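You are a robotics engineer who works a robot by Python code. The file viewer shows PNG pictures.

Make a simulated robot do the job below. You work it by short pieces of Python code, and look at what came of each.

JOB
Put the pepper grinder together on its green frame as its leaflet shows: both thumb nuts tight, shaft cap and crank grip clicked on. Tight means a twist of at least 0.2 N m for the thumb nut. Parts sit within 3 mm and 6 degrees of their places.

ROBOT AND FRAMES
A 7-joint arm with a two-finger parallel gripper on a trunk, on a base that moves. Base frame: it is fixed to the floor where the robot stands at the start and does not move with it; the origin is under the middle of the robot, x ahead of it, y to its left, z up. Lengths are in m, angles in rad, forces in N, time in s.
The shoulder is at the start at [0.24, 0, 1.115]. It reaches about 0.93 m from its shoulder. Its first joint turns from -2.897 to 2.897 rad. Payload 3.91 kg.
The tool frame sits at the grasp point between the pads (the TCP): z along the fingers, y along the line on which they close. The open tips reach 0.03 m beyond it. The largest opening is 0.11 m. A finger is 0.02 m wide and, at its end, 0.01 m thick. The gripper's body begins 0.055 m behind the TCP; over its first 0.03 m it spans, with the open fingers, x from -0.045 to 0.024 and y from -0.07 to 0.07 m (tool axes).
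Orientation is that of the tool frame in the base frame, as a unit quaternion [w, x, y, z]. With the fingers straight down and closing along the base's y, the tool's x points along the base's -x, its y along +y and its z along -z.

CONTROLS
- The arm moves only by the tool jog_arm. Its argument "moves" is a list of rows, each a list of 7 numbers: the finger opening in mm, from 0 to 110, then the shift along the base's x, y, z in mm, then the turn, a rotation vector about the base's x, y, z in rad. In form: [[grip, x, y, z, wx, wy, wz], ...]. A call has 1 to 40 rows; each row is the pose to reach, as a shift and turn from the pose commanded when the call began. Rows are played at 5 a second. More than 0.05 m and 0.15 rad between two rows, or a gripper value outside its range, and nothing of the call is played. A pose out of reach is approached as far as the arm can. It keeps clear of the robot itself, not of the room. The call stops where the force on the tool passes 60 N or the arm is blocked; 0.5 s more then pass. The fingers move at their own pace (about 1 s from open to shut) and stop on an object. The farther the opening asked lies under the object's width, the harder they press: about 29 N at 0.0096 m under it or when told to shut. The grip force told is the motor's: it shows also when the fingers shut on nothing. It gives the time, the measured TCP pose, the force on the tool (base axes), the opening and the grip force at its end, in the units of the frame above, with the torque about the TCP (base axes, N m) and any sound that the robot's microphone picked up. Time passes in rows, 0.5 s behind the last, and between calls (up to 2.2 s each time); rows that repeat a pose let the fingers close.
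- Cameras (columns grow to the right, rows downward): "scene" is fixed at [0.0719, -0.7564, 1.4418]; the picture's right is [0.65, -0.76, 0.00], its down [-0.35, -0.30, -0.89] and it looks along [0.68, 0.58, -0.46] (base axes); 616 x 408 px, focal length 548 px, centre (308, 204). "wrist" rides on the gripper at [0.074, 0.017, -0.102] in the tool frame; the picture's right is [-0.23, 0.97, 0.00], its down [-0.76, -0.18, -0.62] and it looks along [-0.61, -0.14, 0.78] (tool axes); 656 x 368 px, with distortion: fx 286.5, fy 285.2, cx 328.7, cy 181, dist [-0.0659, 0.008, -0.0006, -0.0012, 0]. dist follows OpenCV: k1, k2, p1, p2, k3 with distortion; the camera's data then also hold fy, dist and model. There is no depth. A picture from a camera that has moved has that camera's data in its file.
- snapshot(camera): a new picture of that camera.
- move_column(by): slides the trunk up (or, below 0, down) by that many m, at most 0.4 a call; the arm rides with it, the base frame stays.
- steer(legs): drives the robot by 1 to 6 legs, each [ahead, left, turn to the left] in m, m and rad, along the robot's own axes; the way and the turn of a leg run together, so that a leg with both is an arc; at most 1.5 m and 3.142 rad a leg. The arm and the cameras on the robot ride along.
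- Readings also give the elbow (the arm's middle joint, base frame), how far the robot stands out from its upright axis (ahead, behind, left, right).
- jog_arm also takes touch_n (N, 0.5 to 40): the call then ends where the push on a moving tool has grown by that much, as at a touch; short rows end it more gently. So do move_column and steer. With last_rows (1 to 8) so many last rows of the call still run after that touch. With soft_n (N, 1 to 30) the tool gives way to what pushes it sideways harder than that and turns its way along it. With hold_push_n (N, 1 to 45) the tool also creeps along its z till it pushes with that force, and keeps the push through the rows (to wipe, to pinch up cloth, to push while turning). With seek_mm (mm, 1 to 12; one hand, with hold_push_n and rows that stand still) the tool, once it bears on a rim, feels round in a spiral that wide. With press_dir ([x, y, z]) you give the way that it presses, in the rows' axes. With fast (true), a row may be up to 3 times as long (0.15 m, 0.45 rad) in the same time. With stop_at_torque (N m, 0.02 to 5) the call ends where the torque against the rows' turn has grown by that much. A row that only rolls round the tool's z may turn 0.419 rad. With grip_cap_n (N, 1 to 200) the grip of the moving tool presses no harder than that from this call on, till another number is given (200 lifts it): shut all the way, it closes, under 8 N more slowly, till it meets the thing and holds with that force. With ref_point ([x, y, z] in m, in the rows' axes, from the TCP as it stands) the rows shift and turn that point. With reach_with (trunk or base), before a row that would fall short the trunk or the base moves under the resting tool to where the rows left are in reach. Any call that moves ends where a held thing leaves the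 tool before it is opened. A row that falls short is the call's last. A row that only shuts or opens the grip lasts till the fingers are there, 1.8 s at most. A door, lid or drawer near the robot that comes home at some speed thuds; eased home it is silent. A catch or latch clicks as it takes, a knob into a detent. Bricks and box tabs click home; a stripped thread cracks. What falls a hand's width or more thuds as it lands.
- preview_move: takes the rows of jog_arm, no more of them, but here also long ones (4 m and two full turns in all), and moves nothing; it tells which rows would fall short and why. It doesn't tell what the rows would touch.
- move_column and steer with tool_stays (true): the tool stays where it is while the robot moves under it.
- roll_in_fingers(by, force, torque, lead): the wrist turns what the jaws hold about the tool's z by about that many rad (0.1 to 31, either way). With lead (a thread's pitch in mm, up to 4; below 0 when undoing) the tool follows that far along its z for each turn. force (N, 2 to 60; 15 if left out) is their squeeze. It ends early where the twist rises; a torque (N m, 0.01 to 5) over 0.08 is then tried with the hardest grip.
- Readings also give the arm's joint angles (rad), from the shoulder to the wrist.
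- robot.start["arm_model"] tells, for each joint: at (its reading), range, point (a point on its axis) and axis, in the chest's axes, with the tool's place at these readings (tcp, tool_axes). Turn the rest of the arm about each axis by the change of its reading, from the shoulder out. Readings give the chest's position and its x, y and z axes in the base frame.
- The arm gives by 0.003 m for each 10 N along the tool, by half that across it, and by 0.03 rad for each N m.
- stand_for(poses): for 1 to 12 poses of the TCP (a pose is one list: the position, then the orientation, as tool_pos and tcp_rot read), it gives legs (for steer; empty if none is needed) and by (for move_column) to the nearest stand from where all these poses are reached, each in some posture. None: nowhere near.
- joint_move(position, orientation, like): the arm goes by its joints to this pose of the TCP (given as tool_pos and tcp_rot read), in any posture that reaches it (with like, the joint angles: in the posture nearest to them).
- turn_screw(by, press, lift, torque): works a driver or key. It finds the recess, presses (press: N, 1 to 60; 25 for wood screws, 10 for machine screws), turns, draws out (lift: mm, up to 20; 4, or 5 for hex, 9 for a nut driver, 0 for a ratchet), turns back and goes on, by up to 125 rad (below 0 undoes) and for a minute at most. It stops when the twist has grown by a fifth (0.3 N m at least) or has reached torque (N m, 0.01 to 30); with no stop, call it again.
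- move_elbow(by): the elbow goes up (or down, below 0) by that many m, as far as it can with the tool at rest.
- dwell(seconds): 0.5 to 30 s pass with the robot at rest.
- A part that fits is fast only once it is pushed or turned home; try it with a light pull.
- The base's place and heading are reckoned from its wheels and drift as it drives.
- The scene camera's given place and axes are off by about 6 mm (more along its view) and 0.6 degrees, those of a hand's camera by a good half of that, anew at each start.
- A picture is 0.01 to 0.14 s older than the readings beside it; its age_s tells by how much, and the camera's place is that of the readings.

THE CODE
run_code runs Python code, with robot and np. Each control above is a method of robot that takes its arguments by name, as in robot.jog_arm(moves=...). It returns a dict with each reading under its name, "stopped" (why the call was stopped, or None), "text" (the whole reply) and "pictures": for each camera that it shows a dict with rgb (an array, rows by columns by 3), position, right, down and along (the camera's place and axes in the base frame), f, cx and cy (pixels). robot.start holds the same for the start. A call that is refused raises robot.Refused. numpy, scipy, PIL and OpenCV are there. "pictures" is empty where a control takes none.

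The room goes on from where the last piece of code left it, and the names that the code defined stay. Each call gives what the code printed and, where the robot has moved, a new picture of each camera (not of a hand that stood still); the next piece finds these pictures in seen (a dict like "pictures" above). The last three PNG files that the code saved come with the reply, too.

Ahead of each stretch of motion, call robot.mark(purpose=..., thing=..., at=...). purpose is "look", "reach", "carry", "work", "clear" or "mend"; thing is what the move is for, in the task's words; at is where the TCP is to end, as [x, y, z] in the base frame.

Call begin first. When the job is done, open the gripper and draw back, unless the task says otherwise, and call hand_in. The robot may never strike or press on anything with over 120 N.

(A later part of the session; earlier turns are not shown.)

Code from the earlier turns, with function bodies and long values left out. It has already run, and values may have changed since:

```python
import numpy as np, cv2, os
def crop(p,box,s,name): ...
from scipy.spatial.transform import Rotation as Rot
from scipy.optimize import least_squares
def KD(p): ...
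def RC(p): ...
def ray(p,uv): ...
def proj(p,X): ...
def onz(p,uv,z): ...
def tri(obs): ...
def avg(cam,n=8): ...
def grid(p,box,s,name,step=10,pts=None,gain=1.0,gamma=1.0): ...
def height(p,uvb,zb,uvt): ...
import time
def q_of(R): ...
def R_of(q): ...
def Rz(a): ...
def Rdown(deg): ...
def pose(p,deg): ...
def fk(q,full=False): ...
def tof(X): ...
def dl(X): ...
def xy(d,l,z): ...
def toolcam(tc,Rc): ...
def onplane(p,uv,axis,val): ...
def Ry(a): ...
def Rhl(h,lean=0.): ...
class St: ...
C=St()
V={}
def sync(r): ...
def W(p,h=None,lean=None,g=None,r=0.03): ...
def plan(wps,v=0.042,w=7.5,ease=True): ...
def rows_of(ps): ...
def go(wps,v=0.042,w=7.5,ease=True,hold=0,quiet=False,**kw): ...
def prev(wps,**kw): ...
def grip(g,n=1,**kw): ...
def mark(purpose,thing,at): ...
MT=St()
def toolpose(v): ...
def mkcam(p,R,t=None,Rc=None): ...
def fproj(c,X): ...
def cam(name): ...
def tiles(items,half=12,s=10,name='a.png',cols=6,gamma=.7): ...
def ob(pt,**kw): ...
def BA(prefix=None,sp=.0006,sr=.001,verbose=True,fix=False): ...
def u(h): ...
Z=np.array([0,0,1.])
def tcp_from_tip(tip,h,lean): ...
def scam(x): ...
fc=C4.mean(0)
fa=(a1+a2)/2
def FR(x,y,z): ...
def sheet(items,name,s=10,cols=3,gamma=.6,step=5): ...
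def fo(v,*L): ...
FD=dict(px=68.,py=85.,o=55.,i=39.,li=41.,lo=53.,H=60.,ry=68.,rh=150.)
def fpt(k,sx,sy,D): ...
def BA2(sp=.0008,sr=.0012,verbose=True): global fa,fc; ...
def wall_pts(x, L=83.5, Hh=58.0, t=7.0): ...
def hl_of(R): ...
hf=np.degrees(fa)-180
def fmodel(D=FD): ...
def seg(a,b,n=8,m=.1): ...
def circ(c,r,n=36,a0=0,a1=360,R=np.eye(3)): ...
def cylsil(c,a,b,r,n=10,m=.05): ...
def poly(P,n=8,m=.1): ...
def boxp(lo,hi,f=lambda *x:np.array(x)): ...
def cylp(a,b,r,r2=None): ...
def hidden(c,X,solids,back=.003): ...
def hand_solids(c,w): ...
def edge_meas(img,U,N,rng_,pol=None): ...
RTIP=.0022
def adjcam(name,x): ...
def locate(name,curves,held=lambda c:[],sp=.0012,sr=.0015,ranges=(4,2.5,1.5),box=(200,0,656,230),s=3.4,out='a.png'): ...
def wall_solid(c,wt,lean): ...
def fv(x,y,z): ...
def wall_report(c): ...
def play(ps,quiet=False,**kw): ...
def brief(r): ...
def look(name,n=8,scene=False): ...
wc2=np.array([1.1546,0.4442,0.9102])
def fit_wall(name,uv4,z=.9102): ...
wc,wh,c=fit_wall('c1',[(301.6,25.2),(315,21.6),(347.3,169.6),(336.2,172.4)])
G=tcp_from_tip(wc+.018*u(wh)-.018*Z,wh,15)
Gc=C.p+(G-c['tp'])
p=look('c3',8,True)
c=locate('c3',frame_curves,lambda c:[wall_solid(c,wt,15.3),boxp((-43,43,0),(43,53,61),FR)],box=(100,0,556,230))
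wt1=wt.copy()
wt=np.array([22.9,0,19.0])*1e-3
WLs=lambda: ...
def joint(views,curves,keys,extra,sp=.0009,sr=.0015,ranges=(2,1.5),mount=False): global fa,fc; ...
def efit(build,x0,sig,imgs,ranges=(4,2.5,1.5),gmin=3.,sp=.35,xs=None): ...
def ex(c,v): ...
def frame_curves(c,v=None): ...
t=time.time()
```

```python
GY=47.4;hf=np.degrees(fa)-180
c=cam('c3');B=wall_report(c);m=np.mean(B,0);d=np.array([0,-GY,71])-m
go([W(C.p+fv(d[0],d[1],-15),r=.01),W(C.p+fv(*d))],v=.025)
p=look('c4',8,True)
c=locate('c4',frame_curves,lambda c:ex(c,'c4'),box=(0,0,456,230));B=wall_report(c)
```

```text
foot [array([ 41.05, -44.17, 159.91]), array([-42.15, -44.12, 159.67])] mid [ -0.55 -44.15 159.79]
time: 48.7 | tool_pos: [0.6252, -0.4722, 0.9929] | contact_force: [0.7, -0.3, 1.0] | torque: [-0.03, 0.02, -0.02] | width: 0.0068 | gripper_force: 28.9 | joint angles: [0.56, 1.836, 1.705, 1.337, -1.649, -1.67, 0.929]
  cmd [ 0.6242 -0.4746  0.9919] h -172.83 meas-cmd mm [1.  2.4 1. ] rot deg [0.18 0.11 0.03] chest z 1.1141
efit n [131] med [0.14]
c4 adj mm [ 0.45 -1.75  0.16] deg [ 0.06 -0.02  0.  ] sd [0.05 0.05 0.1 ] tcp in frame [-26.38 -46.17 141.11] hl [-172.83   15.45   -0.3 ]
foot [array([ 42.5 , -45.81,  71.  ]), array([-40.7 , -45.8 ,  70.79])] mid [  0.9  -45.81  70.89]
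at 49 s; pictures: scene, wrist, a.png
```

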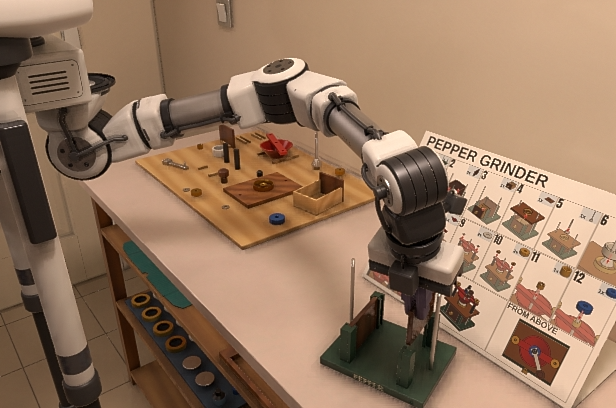

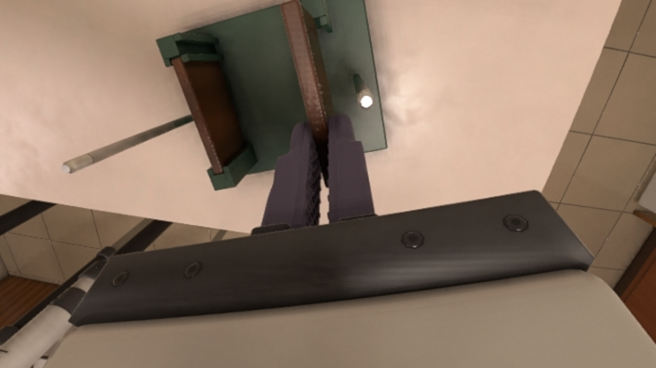

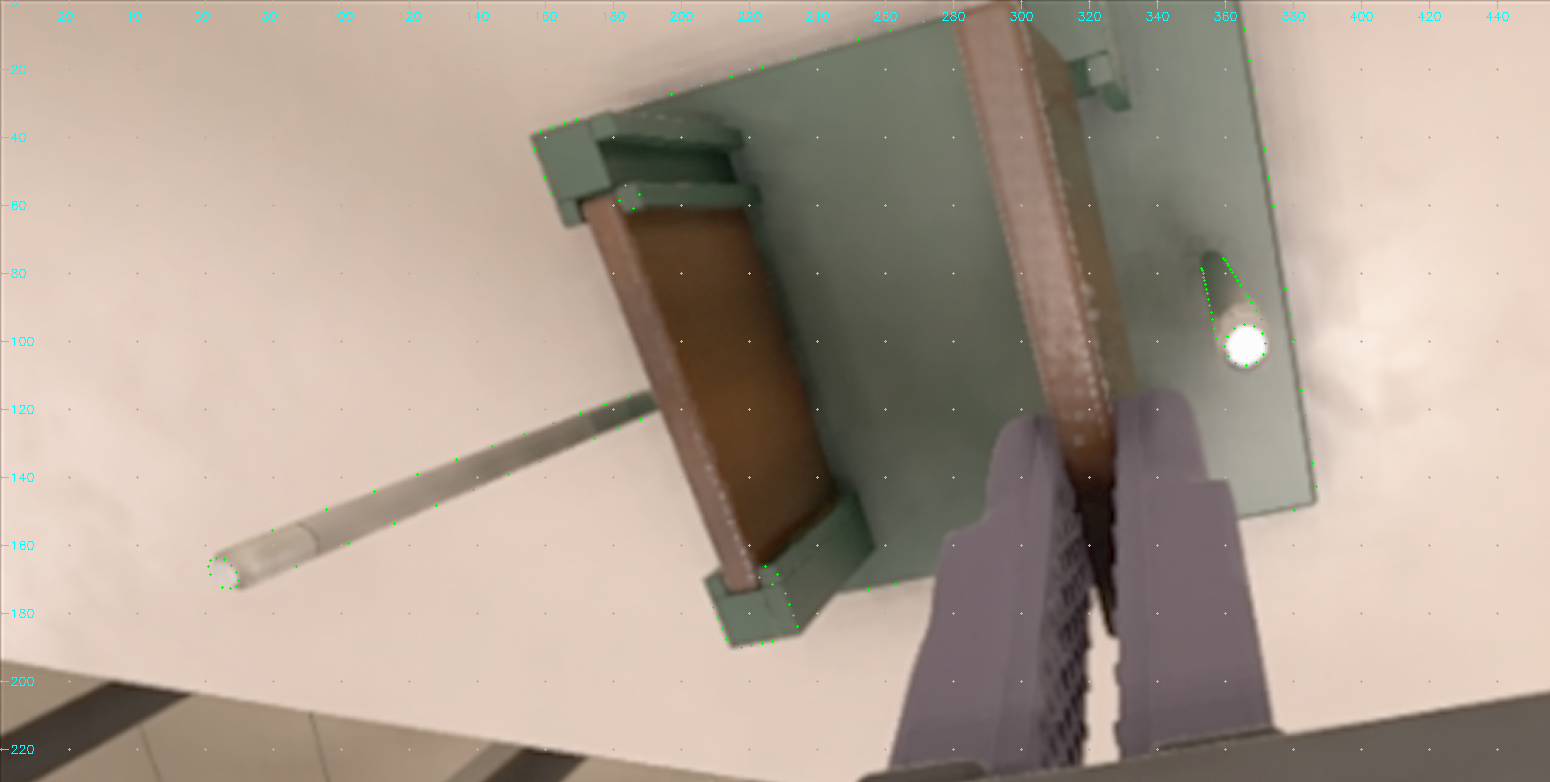

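```python
p0=C.p.copy();mark('carry','wall panel',p0+fv(-.9,-1.7,-67))
r=go([W(p0+fv(-.9,-1.7,-2),r=0),W(p0+fv(-.9,-1.7,-74))],v=.005,ease=False,touch_n=4)
p=look('c5',8,True);c=locate('c5',frame_curves,lambda c:ex(c,'c4'),box=(0,0,456,230));B=wall_report(c)
```

```text
time: 52.2 | tool_pos: [0.623, -0.4739, 0.9274] | contact_force: [-0.1, 0.8, 1.8] | torque: [0.01, -0.06, -0.04] | width: 0.0068 | gripper_force: 28.9 | joint angles: [0.565, 1.738, 1.759, 1.354, -1.569, -1.592, 0.892] | stopped in row 15: the force on the tool changed by as much as was asked; the commanded pose now lies on the row's line, as far along as the tool got
  cmd [ 0.6235 -0.4764  0.9264] h -172.83 meas-cmd mm [-0.5  2.5  1. ] rot deg [-0.03  0.09 -0.11] chest z 1.1171
efit n [101] med [0.15]
c5 adj mm [-0.61 -0.29 -0.03] deg [-0.06 -0.1  -0.02] sd [0.04 0.03 0.08] tcp in frame [-27.41 -48.06  75.88] hl [-172.86   15.22    0.07]
foot [array([ 41.19, -48.19,   5.5 ]), array([-42.01, -48.13,   5.61])] mid [ -0.41 -48.16   5.56]
at 52 s; pictures: scene, wrist, a.png
```

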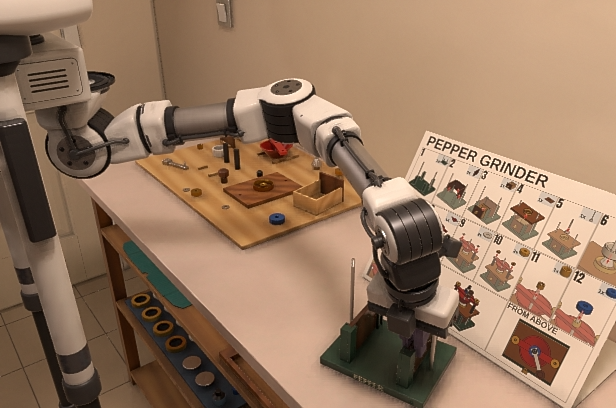

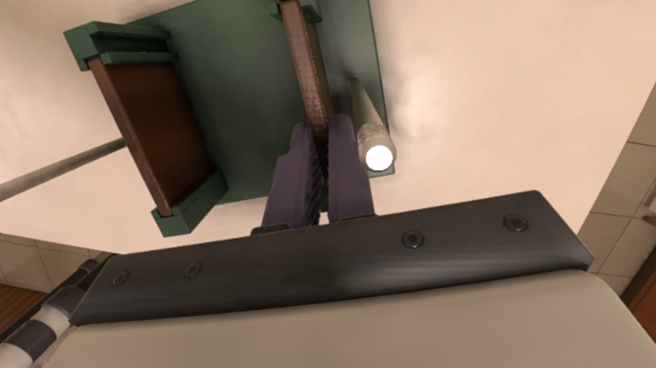

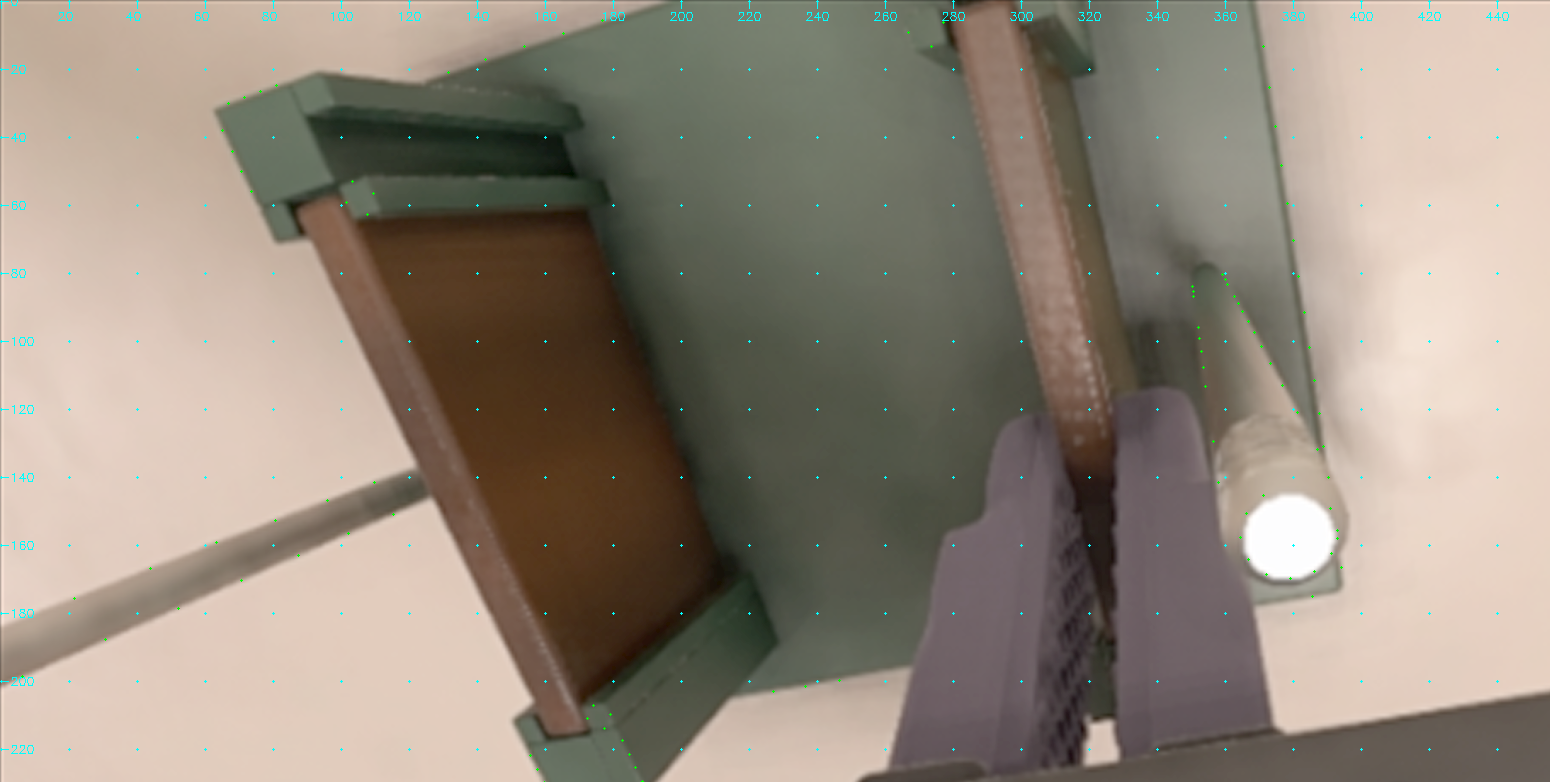

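```python
p0=C.p.copy();mark('clear','wall panel',p0+fv(-8,0,125))
grip(15,1,quiet=True)
go([W(p0+fv(0,0,30),r=.01),W(p0+fv(-8,0,135),g=22)],v=.035,quiet=True)
p=look('c6',8,True)
wc1=np.array([1.1020,0.4553,0.9105]);G=tcp_from_tip(wc1-.018*Z,-103,0)
mark('reach','wall panel',G)
path=[W(FR(-10,60,235),-160,r=.08),W((0.88,0.05,1.07),-125,8,r=.1),W(G+.08*Z+.03*u(-110),-103,0,r=.04),W(G+.036*Z-[0,.003,0],-103,0)]
prev(path+[W(G)])
go(path)
p=look('c7',8);grid(p,(200,0,480,240),5,'b.png',step=10,gamma=.65)
WRs=lambda:boxp((-43,-53,0),(43,-43,61),FR)
c=locate('c6',frame_curves,lambda c:[WLs(),WRs()],box=(0,0,456,230))
```

```text
29 rows: every row is in reach
time: 60.9 | tool_pos: [1.1012, 0.4568, 0.9598] | contact_force: [-0.3, 0.7, -0.4] | torque: [0.0, -0.01, -0.02] | width: 0.0222 | gripper_force: 0.0 | joint angles: [-1.124, 1.628, 1.522, 0.785, -1.58, -1.644, 1.92]
  cmd [1.102  0.4523 0.9585] h -103.0 meas-cmd mm [-0.8  4.5  1.3] rot deg [-0.25 -0.05 -0.4 ] chest z 1.115
efit n [152] med [0.14]
c6 adj mm [ 0.01 -0.27  0.32] deg [ 0.03 -0.04  0.04] sd [0.09 0.1  0.17] tcp in frame [-34.78 -48.   212.25] hl [-172.86   15.23    0.09]
at 61 s; pictures: scene, wrist, b.png, a.png
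```

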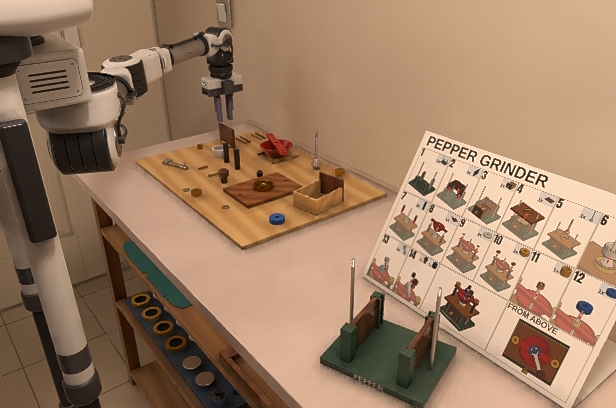

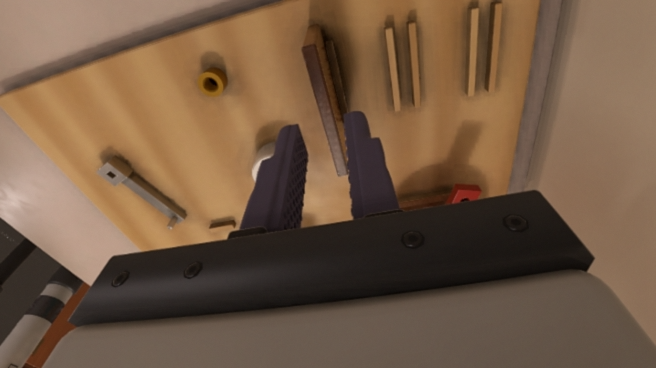

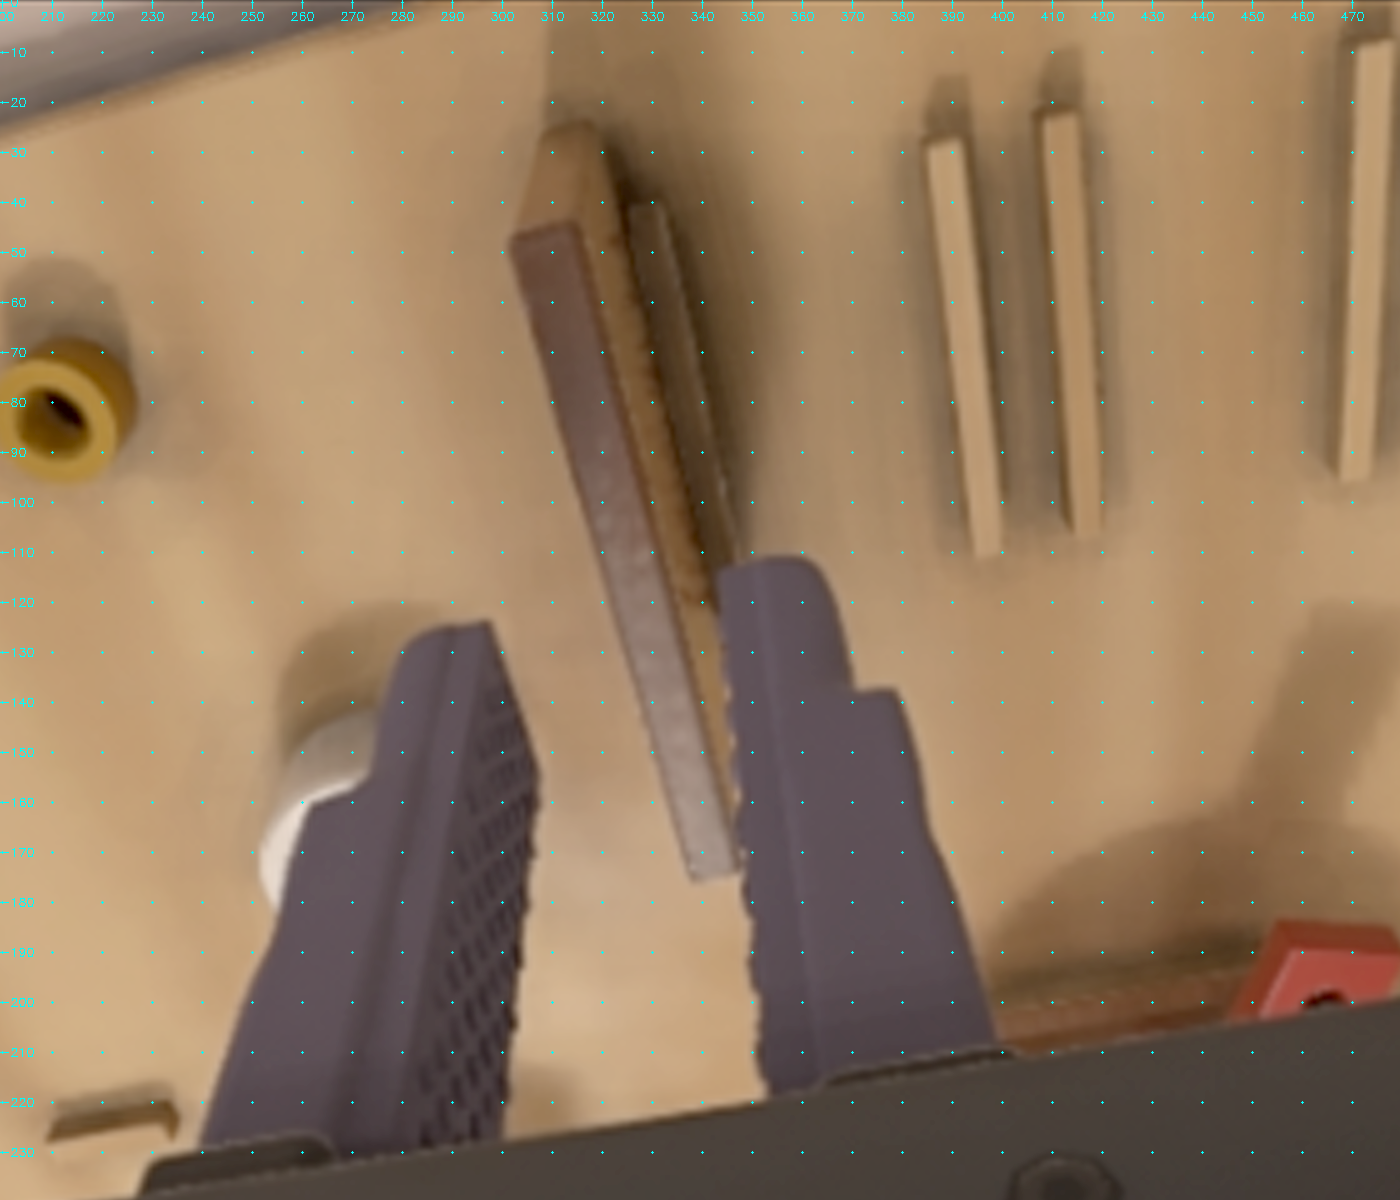

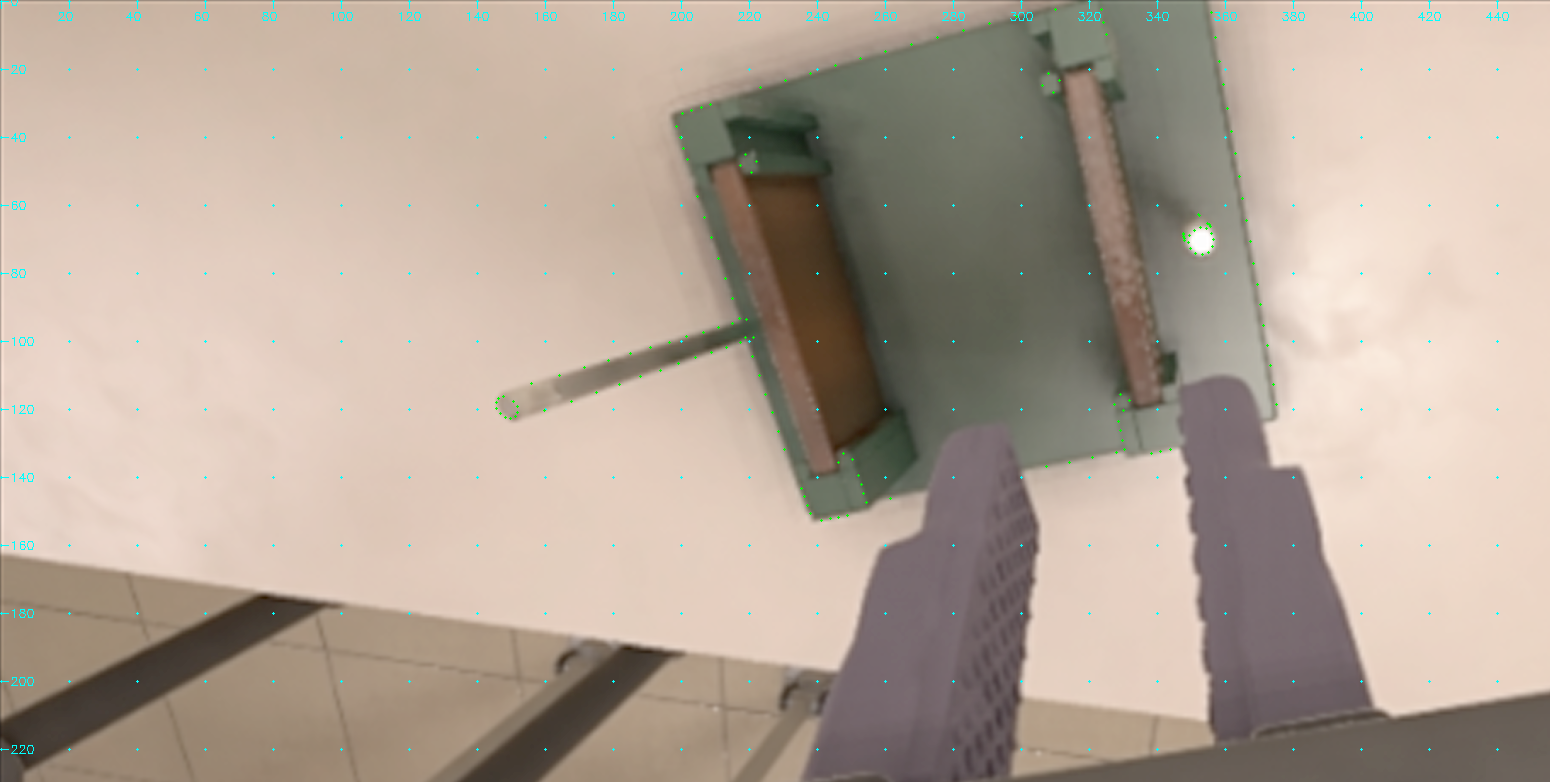

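```python
wc,wh,c=fit_wall('c7',[(301.3,46.5),(315,43.3),(347.5,174.5),(337.3,176.5)])
G=tcp_from_tip(wc-.018*Z,wh,0);Gc=C.p+(G-c['tp']);print(G-c['tp'],hl_of(c['tR']))
assert np.linalg.norm((G-c['tp'])[:2])<.006
mark('reach','wall panel',Gc)
go([W(Gc+.022*Z,wh+.2,r=.005),W(Gc)],v=.015,quiet=True)
grip(0,2)
p=look('c8',8)
hb=np.degrees(fa)-90
mark('carry','wall panel',FR(47.4,0,75))
go([W(Gc+.04*Z,r=.01),W(Gc+.12*Z-.04*u(-12.6)-.03*u(77),r=.06),W((0.84,0.0,1.10),-92,r=.1),W(FR(47,25,238),hb,r=.03),W(FR(47.4,-2,205),hb,0)])
p=look('c9',8,True)
wt=np.array([0,0,12.])*1e-3;wl=0
c=locate('c9',frame_curves,lambda c:[wall_solid(c,wt,0),WLs(),WRs()],box=(0,0,456,230),ranges=(6,4,2.5,1.5))
sheet([('c8',(270,20,350,100)),('c9',(270,20,350,100)),('c8',(290,160,370,220)),('c9',(290,160,370,220))],'b.png',cols=2)
```

```text
efit n [57] med [0.19]
wall [1.1018 0.4548 0.9115] -102.62451403483362 from corners [1.1016 0.4541 0.9102] -102.99029638679603 0.0838612846272822
[ 0.0012 -0.0008 -0.036 ] (np.float64(-103.3334659193344), np.float64(-0.20703151201167114), np.float64(0.13042051357827936))
time: 63.3 | tool_pos: [1.1035, 0.4539, 0.9231] | contact_force: [-1.3, 0.3, -0.7] | mean force: [-0.25, -0.11, 0.1] | torque: [0.03, 0.0, 0.05] | width: 0.007 | gripper_force: 28.9 | joint angles: [-1.124, 1.573, 1.527, 0.792, -1.546, -1.602, 1.895]
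  cmd [1.1032 0.4515 0.9225] h -102.42 meas-cmd mm [0.3 2.4 0.6] rot deg [-0.18 -0.14  0.08] chest z 1.1151
time: 69.3 | tool_pos: [0.6901, -0.4176, 1.0564] | contact_force: [0.3, 0.5, -1.6] | torque: [0.03, 0.0, 0.01] | width: 0.007 | gripper_force: 29.0 | joint angles: [0.265, 1.859, 1.518, 1.429, -1.85, -1.663, -0.49]
  cmd [ 0.6914 -0.4187  1.0554] h -82.83 meas-cmd mm [-1.3  1.1  1. ] rot deg [ 0.17 -0.15 -0.12] chest z 1.1165
efit n [87] med [0.12]
c9 adj mm [0.63 1.15 0.73] deg [ 0.07 -0.06  0.02] sd [0.17 0.1  0.3 ] tcp in frame [ 45.87   1.01 207.12] hl [-82.9    0.28   0.13]
at 69 s; pictures: scene, wrist, a.png, b.png
```

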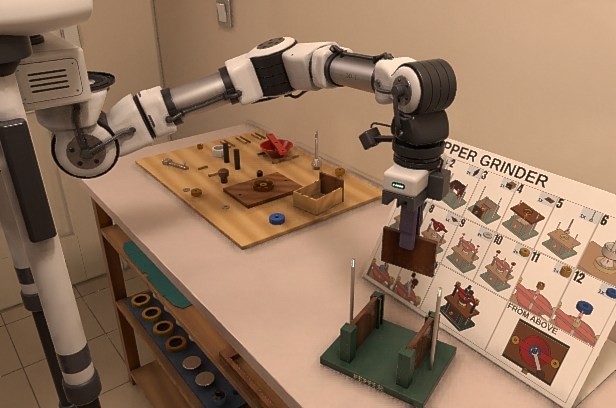

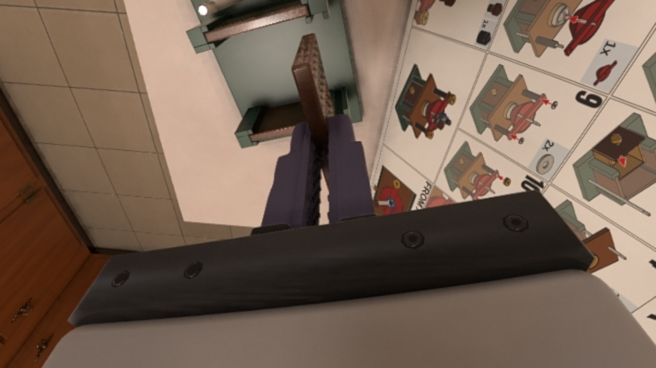

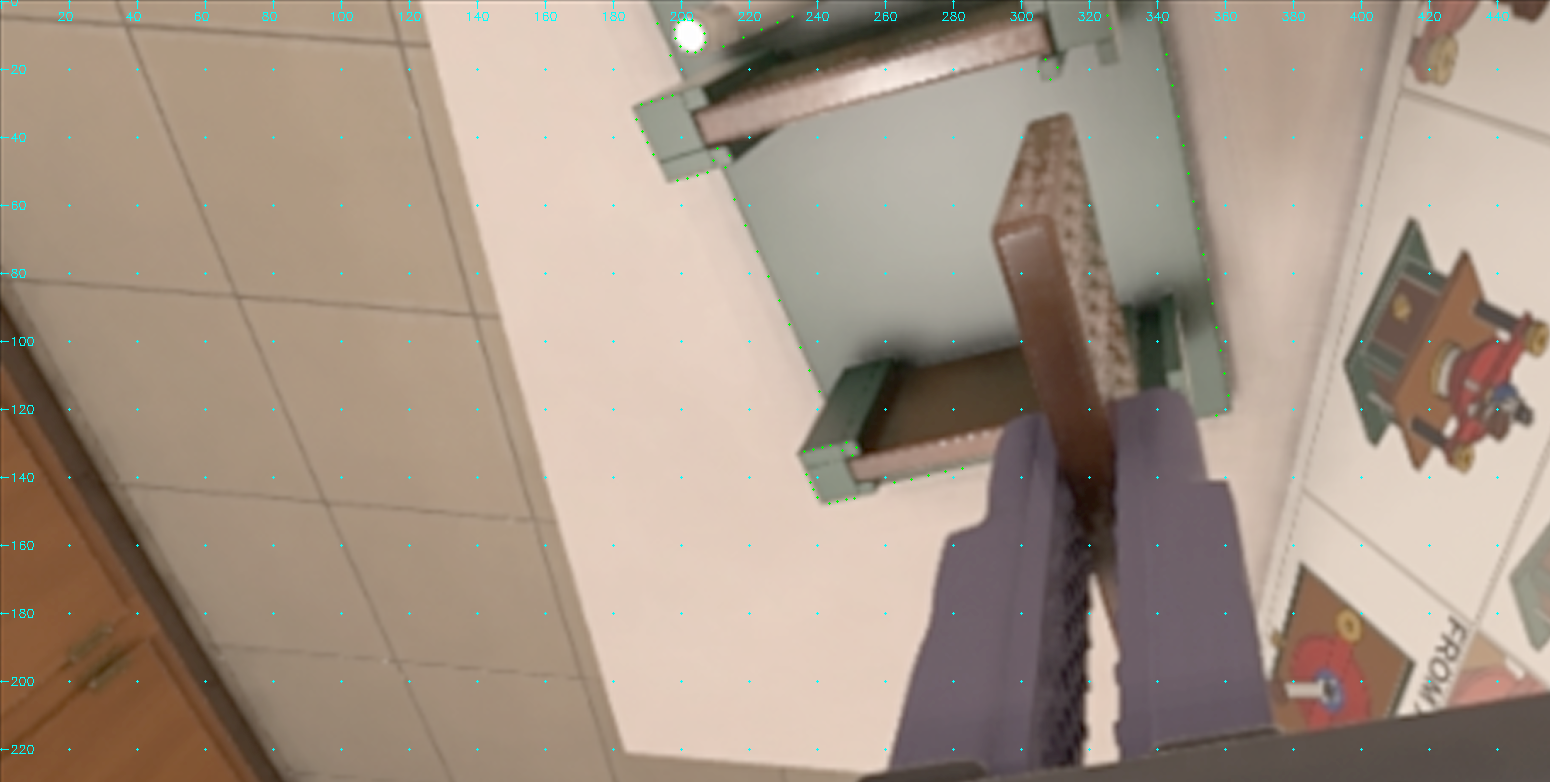

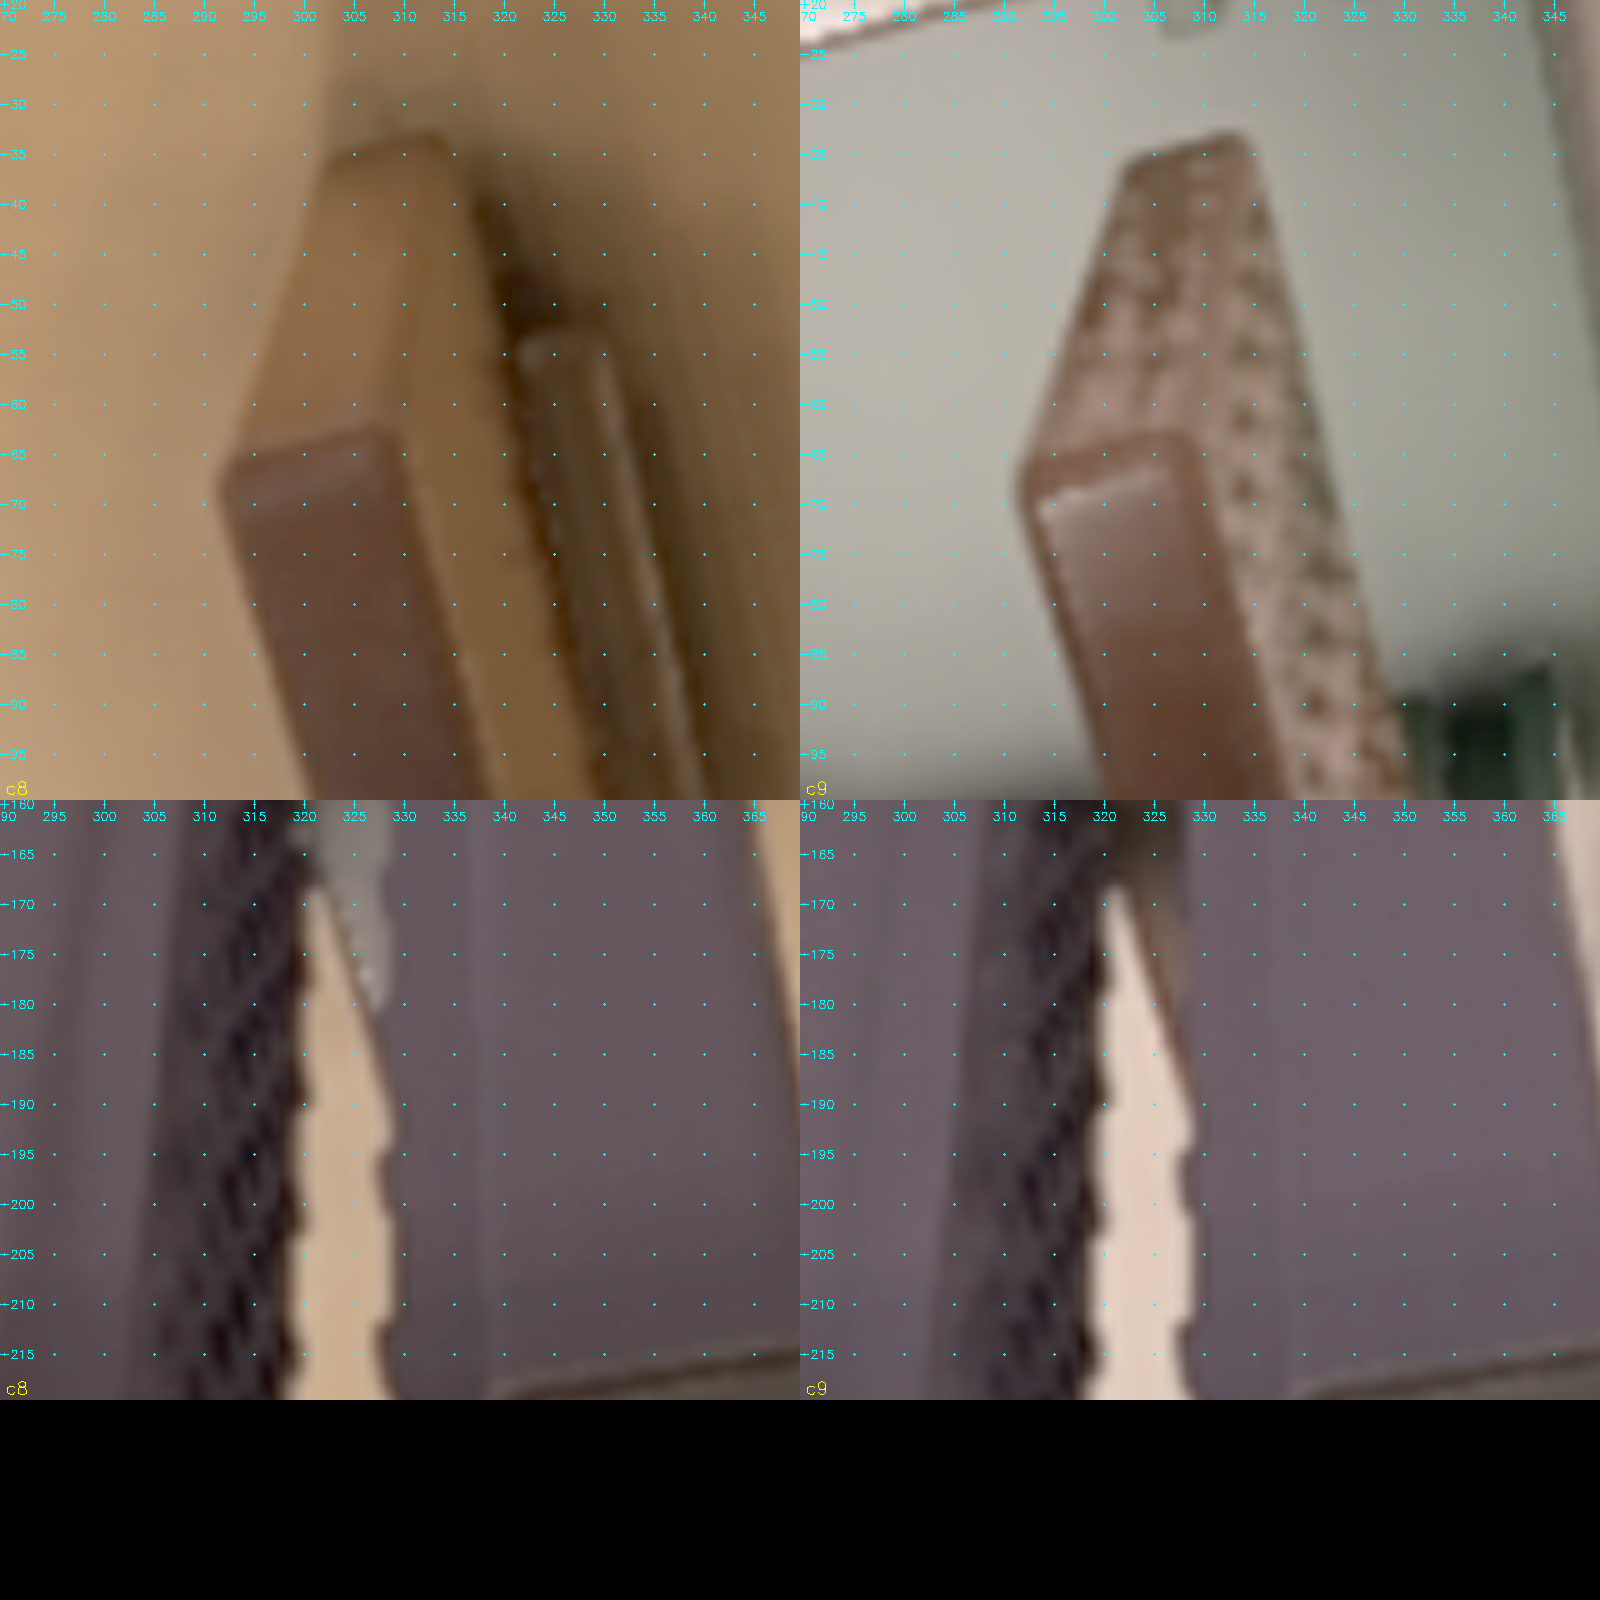

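```python
T=toolcam(MT.t,MT.R)
U=np.array([(291,66.3),(309,62.3),(302,35.5),(314.5,32.2)])
def rs(x):
    f=wall_pts(x[:4],83.1,x[4],7.1);return np.r_[(fproj(T,np.array([f(1,-1,0),f(1,1,0),f(1,-1,1),f(1,1,1)]))-U).ravel()/.4,(x[:3]-[0,0,12])/[1.5,1,1.2],x[3]/.005,(x[4]-61.5)/1.5]
r=least_squares(rs,[0,0,12,0,61.5]);print(r.x,r.fun.round(1));wt=r.x[:3]*1e-3;wl=np.degrees(r.x[3])
c=cam('c9');B=wall_report(c);m=np.mean(B,0);d=np.array([GY,0,71])-m
go([W(C.p+fv(d[0],d[1],-15),r=.01),W(C.p+fv(*d))],v=.025)
p=look('c10',8,True)
c=locate('c10',frame_curves,lambda c:[wall_solid(c,wt,0),WLs(),WRs()],box=(0,0,456,230));B=wall_report(c)
```

```text
[ 0.5489  0.1963 12.6272  0.0029 58.9461] [-0.   0.6 -1.1  0.   1.  -0.6  0.6 -0.1  0.4  0.2  0.5  0.6 -1.7]
foot [array([ 46.28,  43.33, 136.57]), array([ 46.18, -39.87, 136.41])] mid [ 46.23   1.73 136.49]
time: 70.7 | tool_pos: [0.6914, -0.4189, 0.9909] | contact_force: [-0.1, -0.3, 0.6] | torque: [-0.01, 0.02, 0.0] | width: 0.007 | gripper_force: 28.7 | joint angles: [0.251, 1.782, 1.595, 1.487, -1.782, -1.567, -0.511]
  cmd [ 0.6928 -0.4203  0.9899] h -82.83 meas-cmd mm [-1.4  1.4  1. ] rot deg [ 0.17 -0.15 -0.12] chest z 1.116
efit n [63] med [0.37]
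c10 adj mm [-1.87 -0.24 -4.91] deg [-0.02  0.05 -0.04] sd [0.13 0.08 0.16] tcp in frame [ 45.04  -1.81 135.92] hl [-82.84   0.1   -0.02]
foot [array([45.22, 40.29, 65.25]), array([ 45.2 , -42.91,  65.35])] mid [45.21 -1.31 65.3 ]
at 71 s; pictures: scene, wrist, a.png
```

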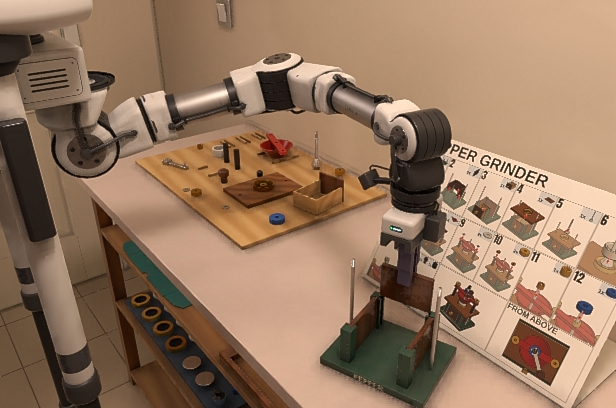

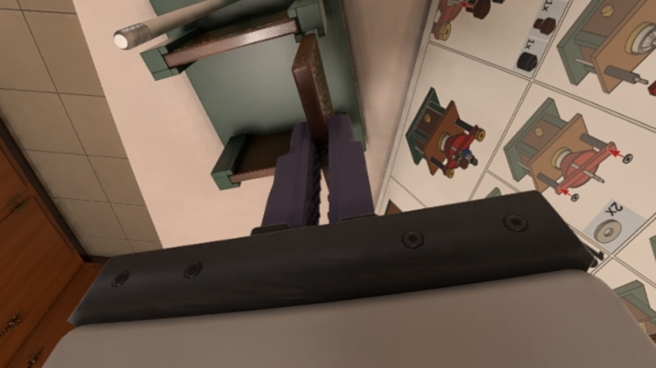

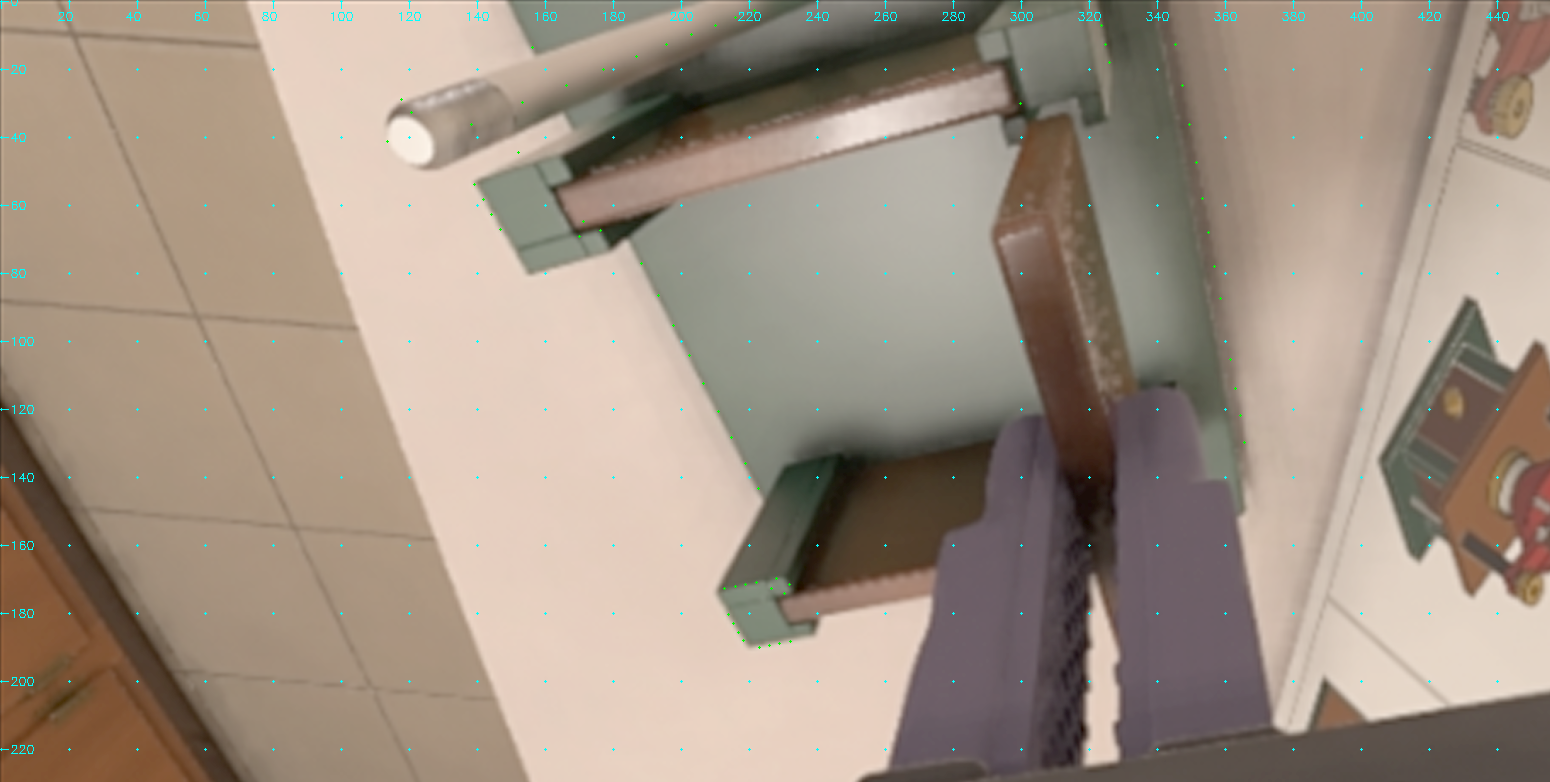

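```python
import io,contextlib
def gradmap(im):
    f=im.astype(np.float32);gx=cv2.Sobel(f,cv2.CV_32F,1,0,ksize=3)/8;gy=cv2.Sobel(f,cv2.CV_32F,0,1,ksize=3)/8;return gx,gy
def coarse(name,curves,held,rad=.004,step=.0005):
    c=adjcam(name,np.zeros(6));cur,sol=curves(c);X=np.vstack([k[0] for k in cur]);Tn=np.vstack([k[1] for k in cur])
    U=fproj(c,X);t=fproj(c,X+Tn*1e-4)-U;t/=np.linalg.norm(t,axis=1)[:,None];N=np.c_[t[:,1],-t[:,0]];Xc=(X-c['position'])@c['along']
    ok=(U[:,0]>4)&(U[:,0]<651)&(U[:,1]>4)&(U[:,1]<363)&~hidden(c,X,sol+hand_solids(c,V[name]['width'])+held(c))&(Xc>0)&(np.linalg.norm(X-c['position'],axis=1)<Xc*2)
    X=X[ok];N=N[ok];gx,gy=gradmap(V[name]['rgb']);g=np.arange(-rad,rad+1e-6,step);D=np.array(np.meshgrid(g,g,g)).reshape(3,-1).T
    U=fproj(c,(X[None]-D[:,None]).reshape(-1,3)).reshape(len(D),len(X),2).astype(np.float32)
    a=cv2.remap(gx,U[...,0].copy(),U[...,1].copy(),cv2.INTER_LINEAR)*N[None,:,:1]+cv2.remap(gy,U[...,0].copy(),U[...,1].copy(),cv2.INTER_LINEAR)*N[None,:,1:]
    sc=np.sqrt(np.linalg.norm(a,axis=2)).sum(1)-.5*((D/.0015)**2).sum(1)*.5
    return D[sc.argmax()]
def locate(name,curves,held=lambda c:[],sp=.0012,sr=.0015,ranges=(2,1.5,1.2),box=(100,0,556,230),s=3,out='a.png'):
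    def build(x):
        c=adjcam(name,x);cur,sol=curves(c);return [(c,cur,sol+hand_solids(c,V[name]['width'])+held(c))]
    xs=np.r_[coarse(name,curves,held),0,0,0]
    x,sd,o=efit(build,np.zeros(6),[sp]*3+[sr]*3,[V[name]['rgb']],ranges,xs=xs);V[name]['adj']=x
    c=cam(name);print(name,'adj mm',(x[:3]*1e3).round(2),'deg',np.degrees(x[3:]).round(2),'sd',(sd[:3]*1e3).round(2),'tcp in frame',tof(c['tp']).round(2),'hl',np.round(hl_of(c['tR']),2),'act-cmd',((c['tp']-V[name]['cp'])*1e3).round(1))
    if out:grid(V[name],box,s,out,step=20,gamma=.6,pts=o[0])
    return c
c=locate('c10',frame_curves,lambda c:[wall_solid(c,wt,0),WLs(),WRs()],box=(80,0,400,230),s=4);B=wall_report(c)
```

```text
efit n [93] med [0.2]
c10 adj mm [ 0.17  2.68 -0.57] deg [ 0.05 -0.11  0.07] sd [0.11 0.06 0.14] tcp in frame [ 47.42   0.83 140.26] hl [-82.74   0.15   0.15] act-cmd [-1.7  4.4  0.8]
foot [array([47.74, 43.  , 69.62]), array([ 47.86, -40.2 ,  69.65])] mid [47.8   1.4  69.64]
at 71 s; pictures: a.png
```

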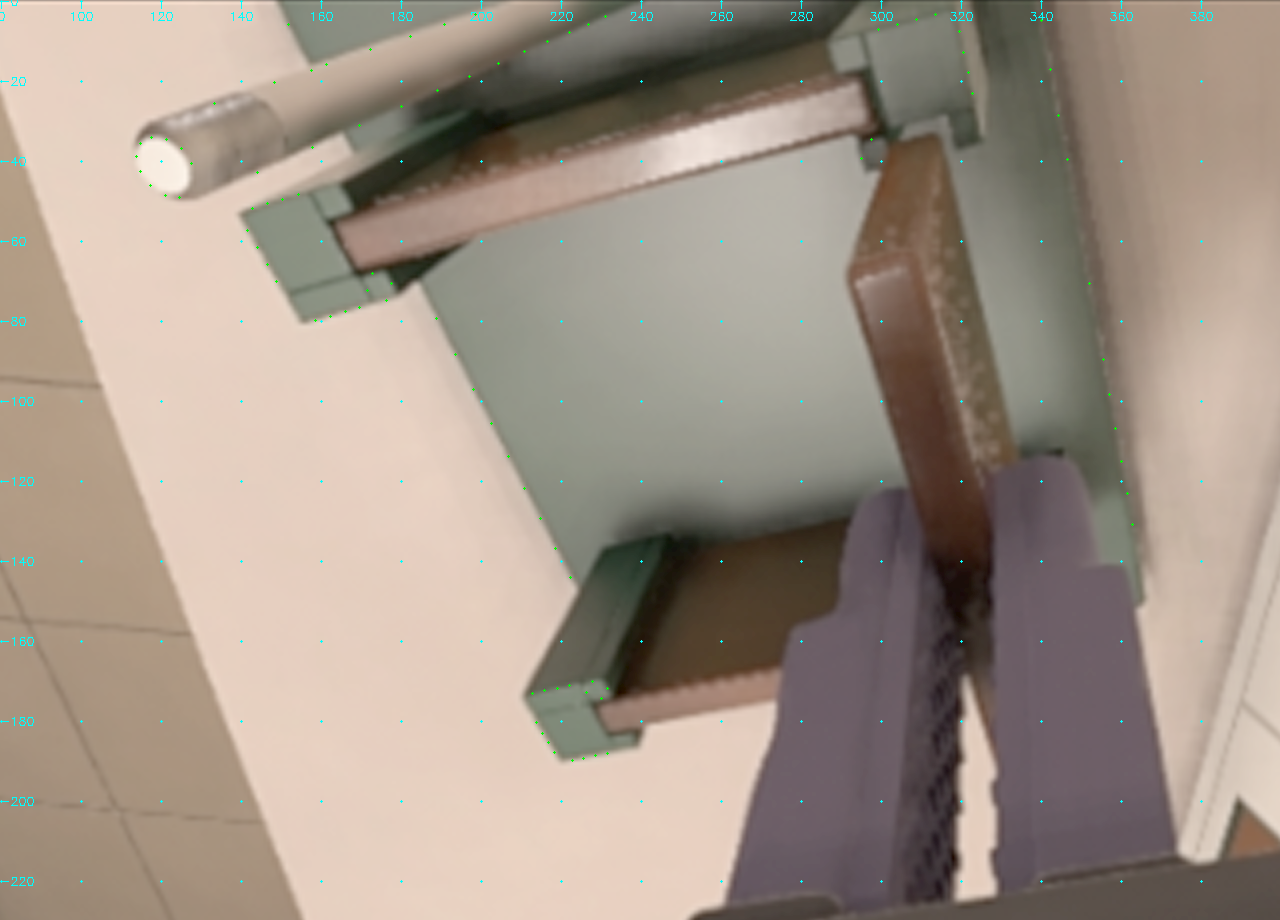

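```python
p0=C.p.copy();mark('carry','wall panel',p0+fv(-.3,-1.3,-66))
r=go([W(p0+fv(-.3,-1.3,-2),r=0),W(p0+fv(-.3,-1.3,-73))],v=.005,ease=False,touch_n=4)
p=look('c11',8,True);c=locate('c11',frame_curves,lambda c:[wall_solid(c,wt,0),WLs(),WRs()],box=(0,0,456,260));B=wall_report(c)
```

```text
time: 71.8 | tool_pos: [0.6915, -0.4197, 0.9869] | contact_force: [-0.5, -0.8, 0.9] | torque: [0.03, 0.0, -0.01] | width: 0.007 | gripper_force: 29.4 | joint angles: [0.257, 1.77, 1.597, 1.482, -1.773, -1.566, -0.511] | stopped in row 3: the force on the tool changed by as much as was asked; the commanded pose now lies on the row's line, as far along as the tool got
  cmd [ 0.6927 -0.4214  0.986 ] h -82.83 meas-cmd mm [-1.2  1.7  0.9] rot deg [ 0.17 -0.15 -0.12] chest z 1.116
efit n [93] med [0.19]
c11 adj mm [-0.63  2.06  0.4 ] deg [0.04 0.05 0.05] sd [0.11 0.06 0.14] tcp in frame [ 46.98  -0.52 135.4 ] hl [-82.77   0.16   0.08] act-cmd [-1.9  4.1 -0.2]
foot [array([47.22, 41.65, 64.77]), array([ 47.31, -41.55,  64.78])] mid [47.27  0.05 64.78]
at 72 s; pictures: scene, wrist, a.png
```

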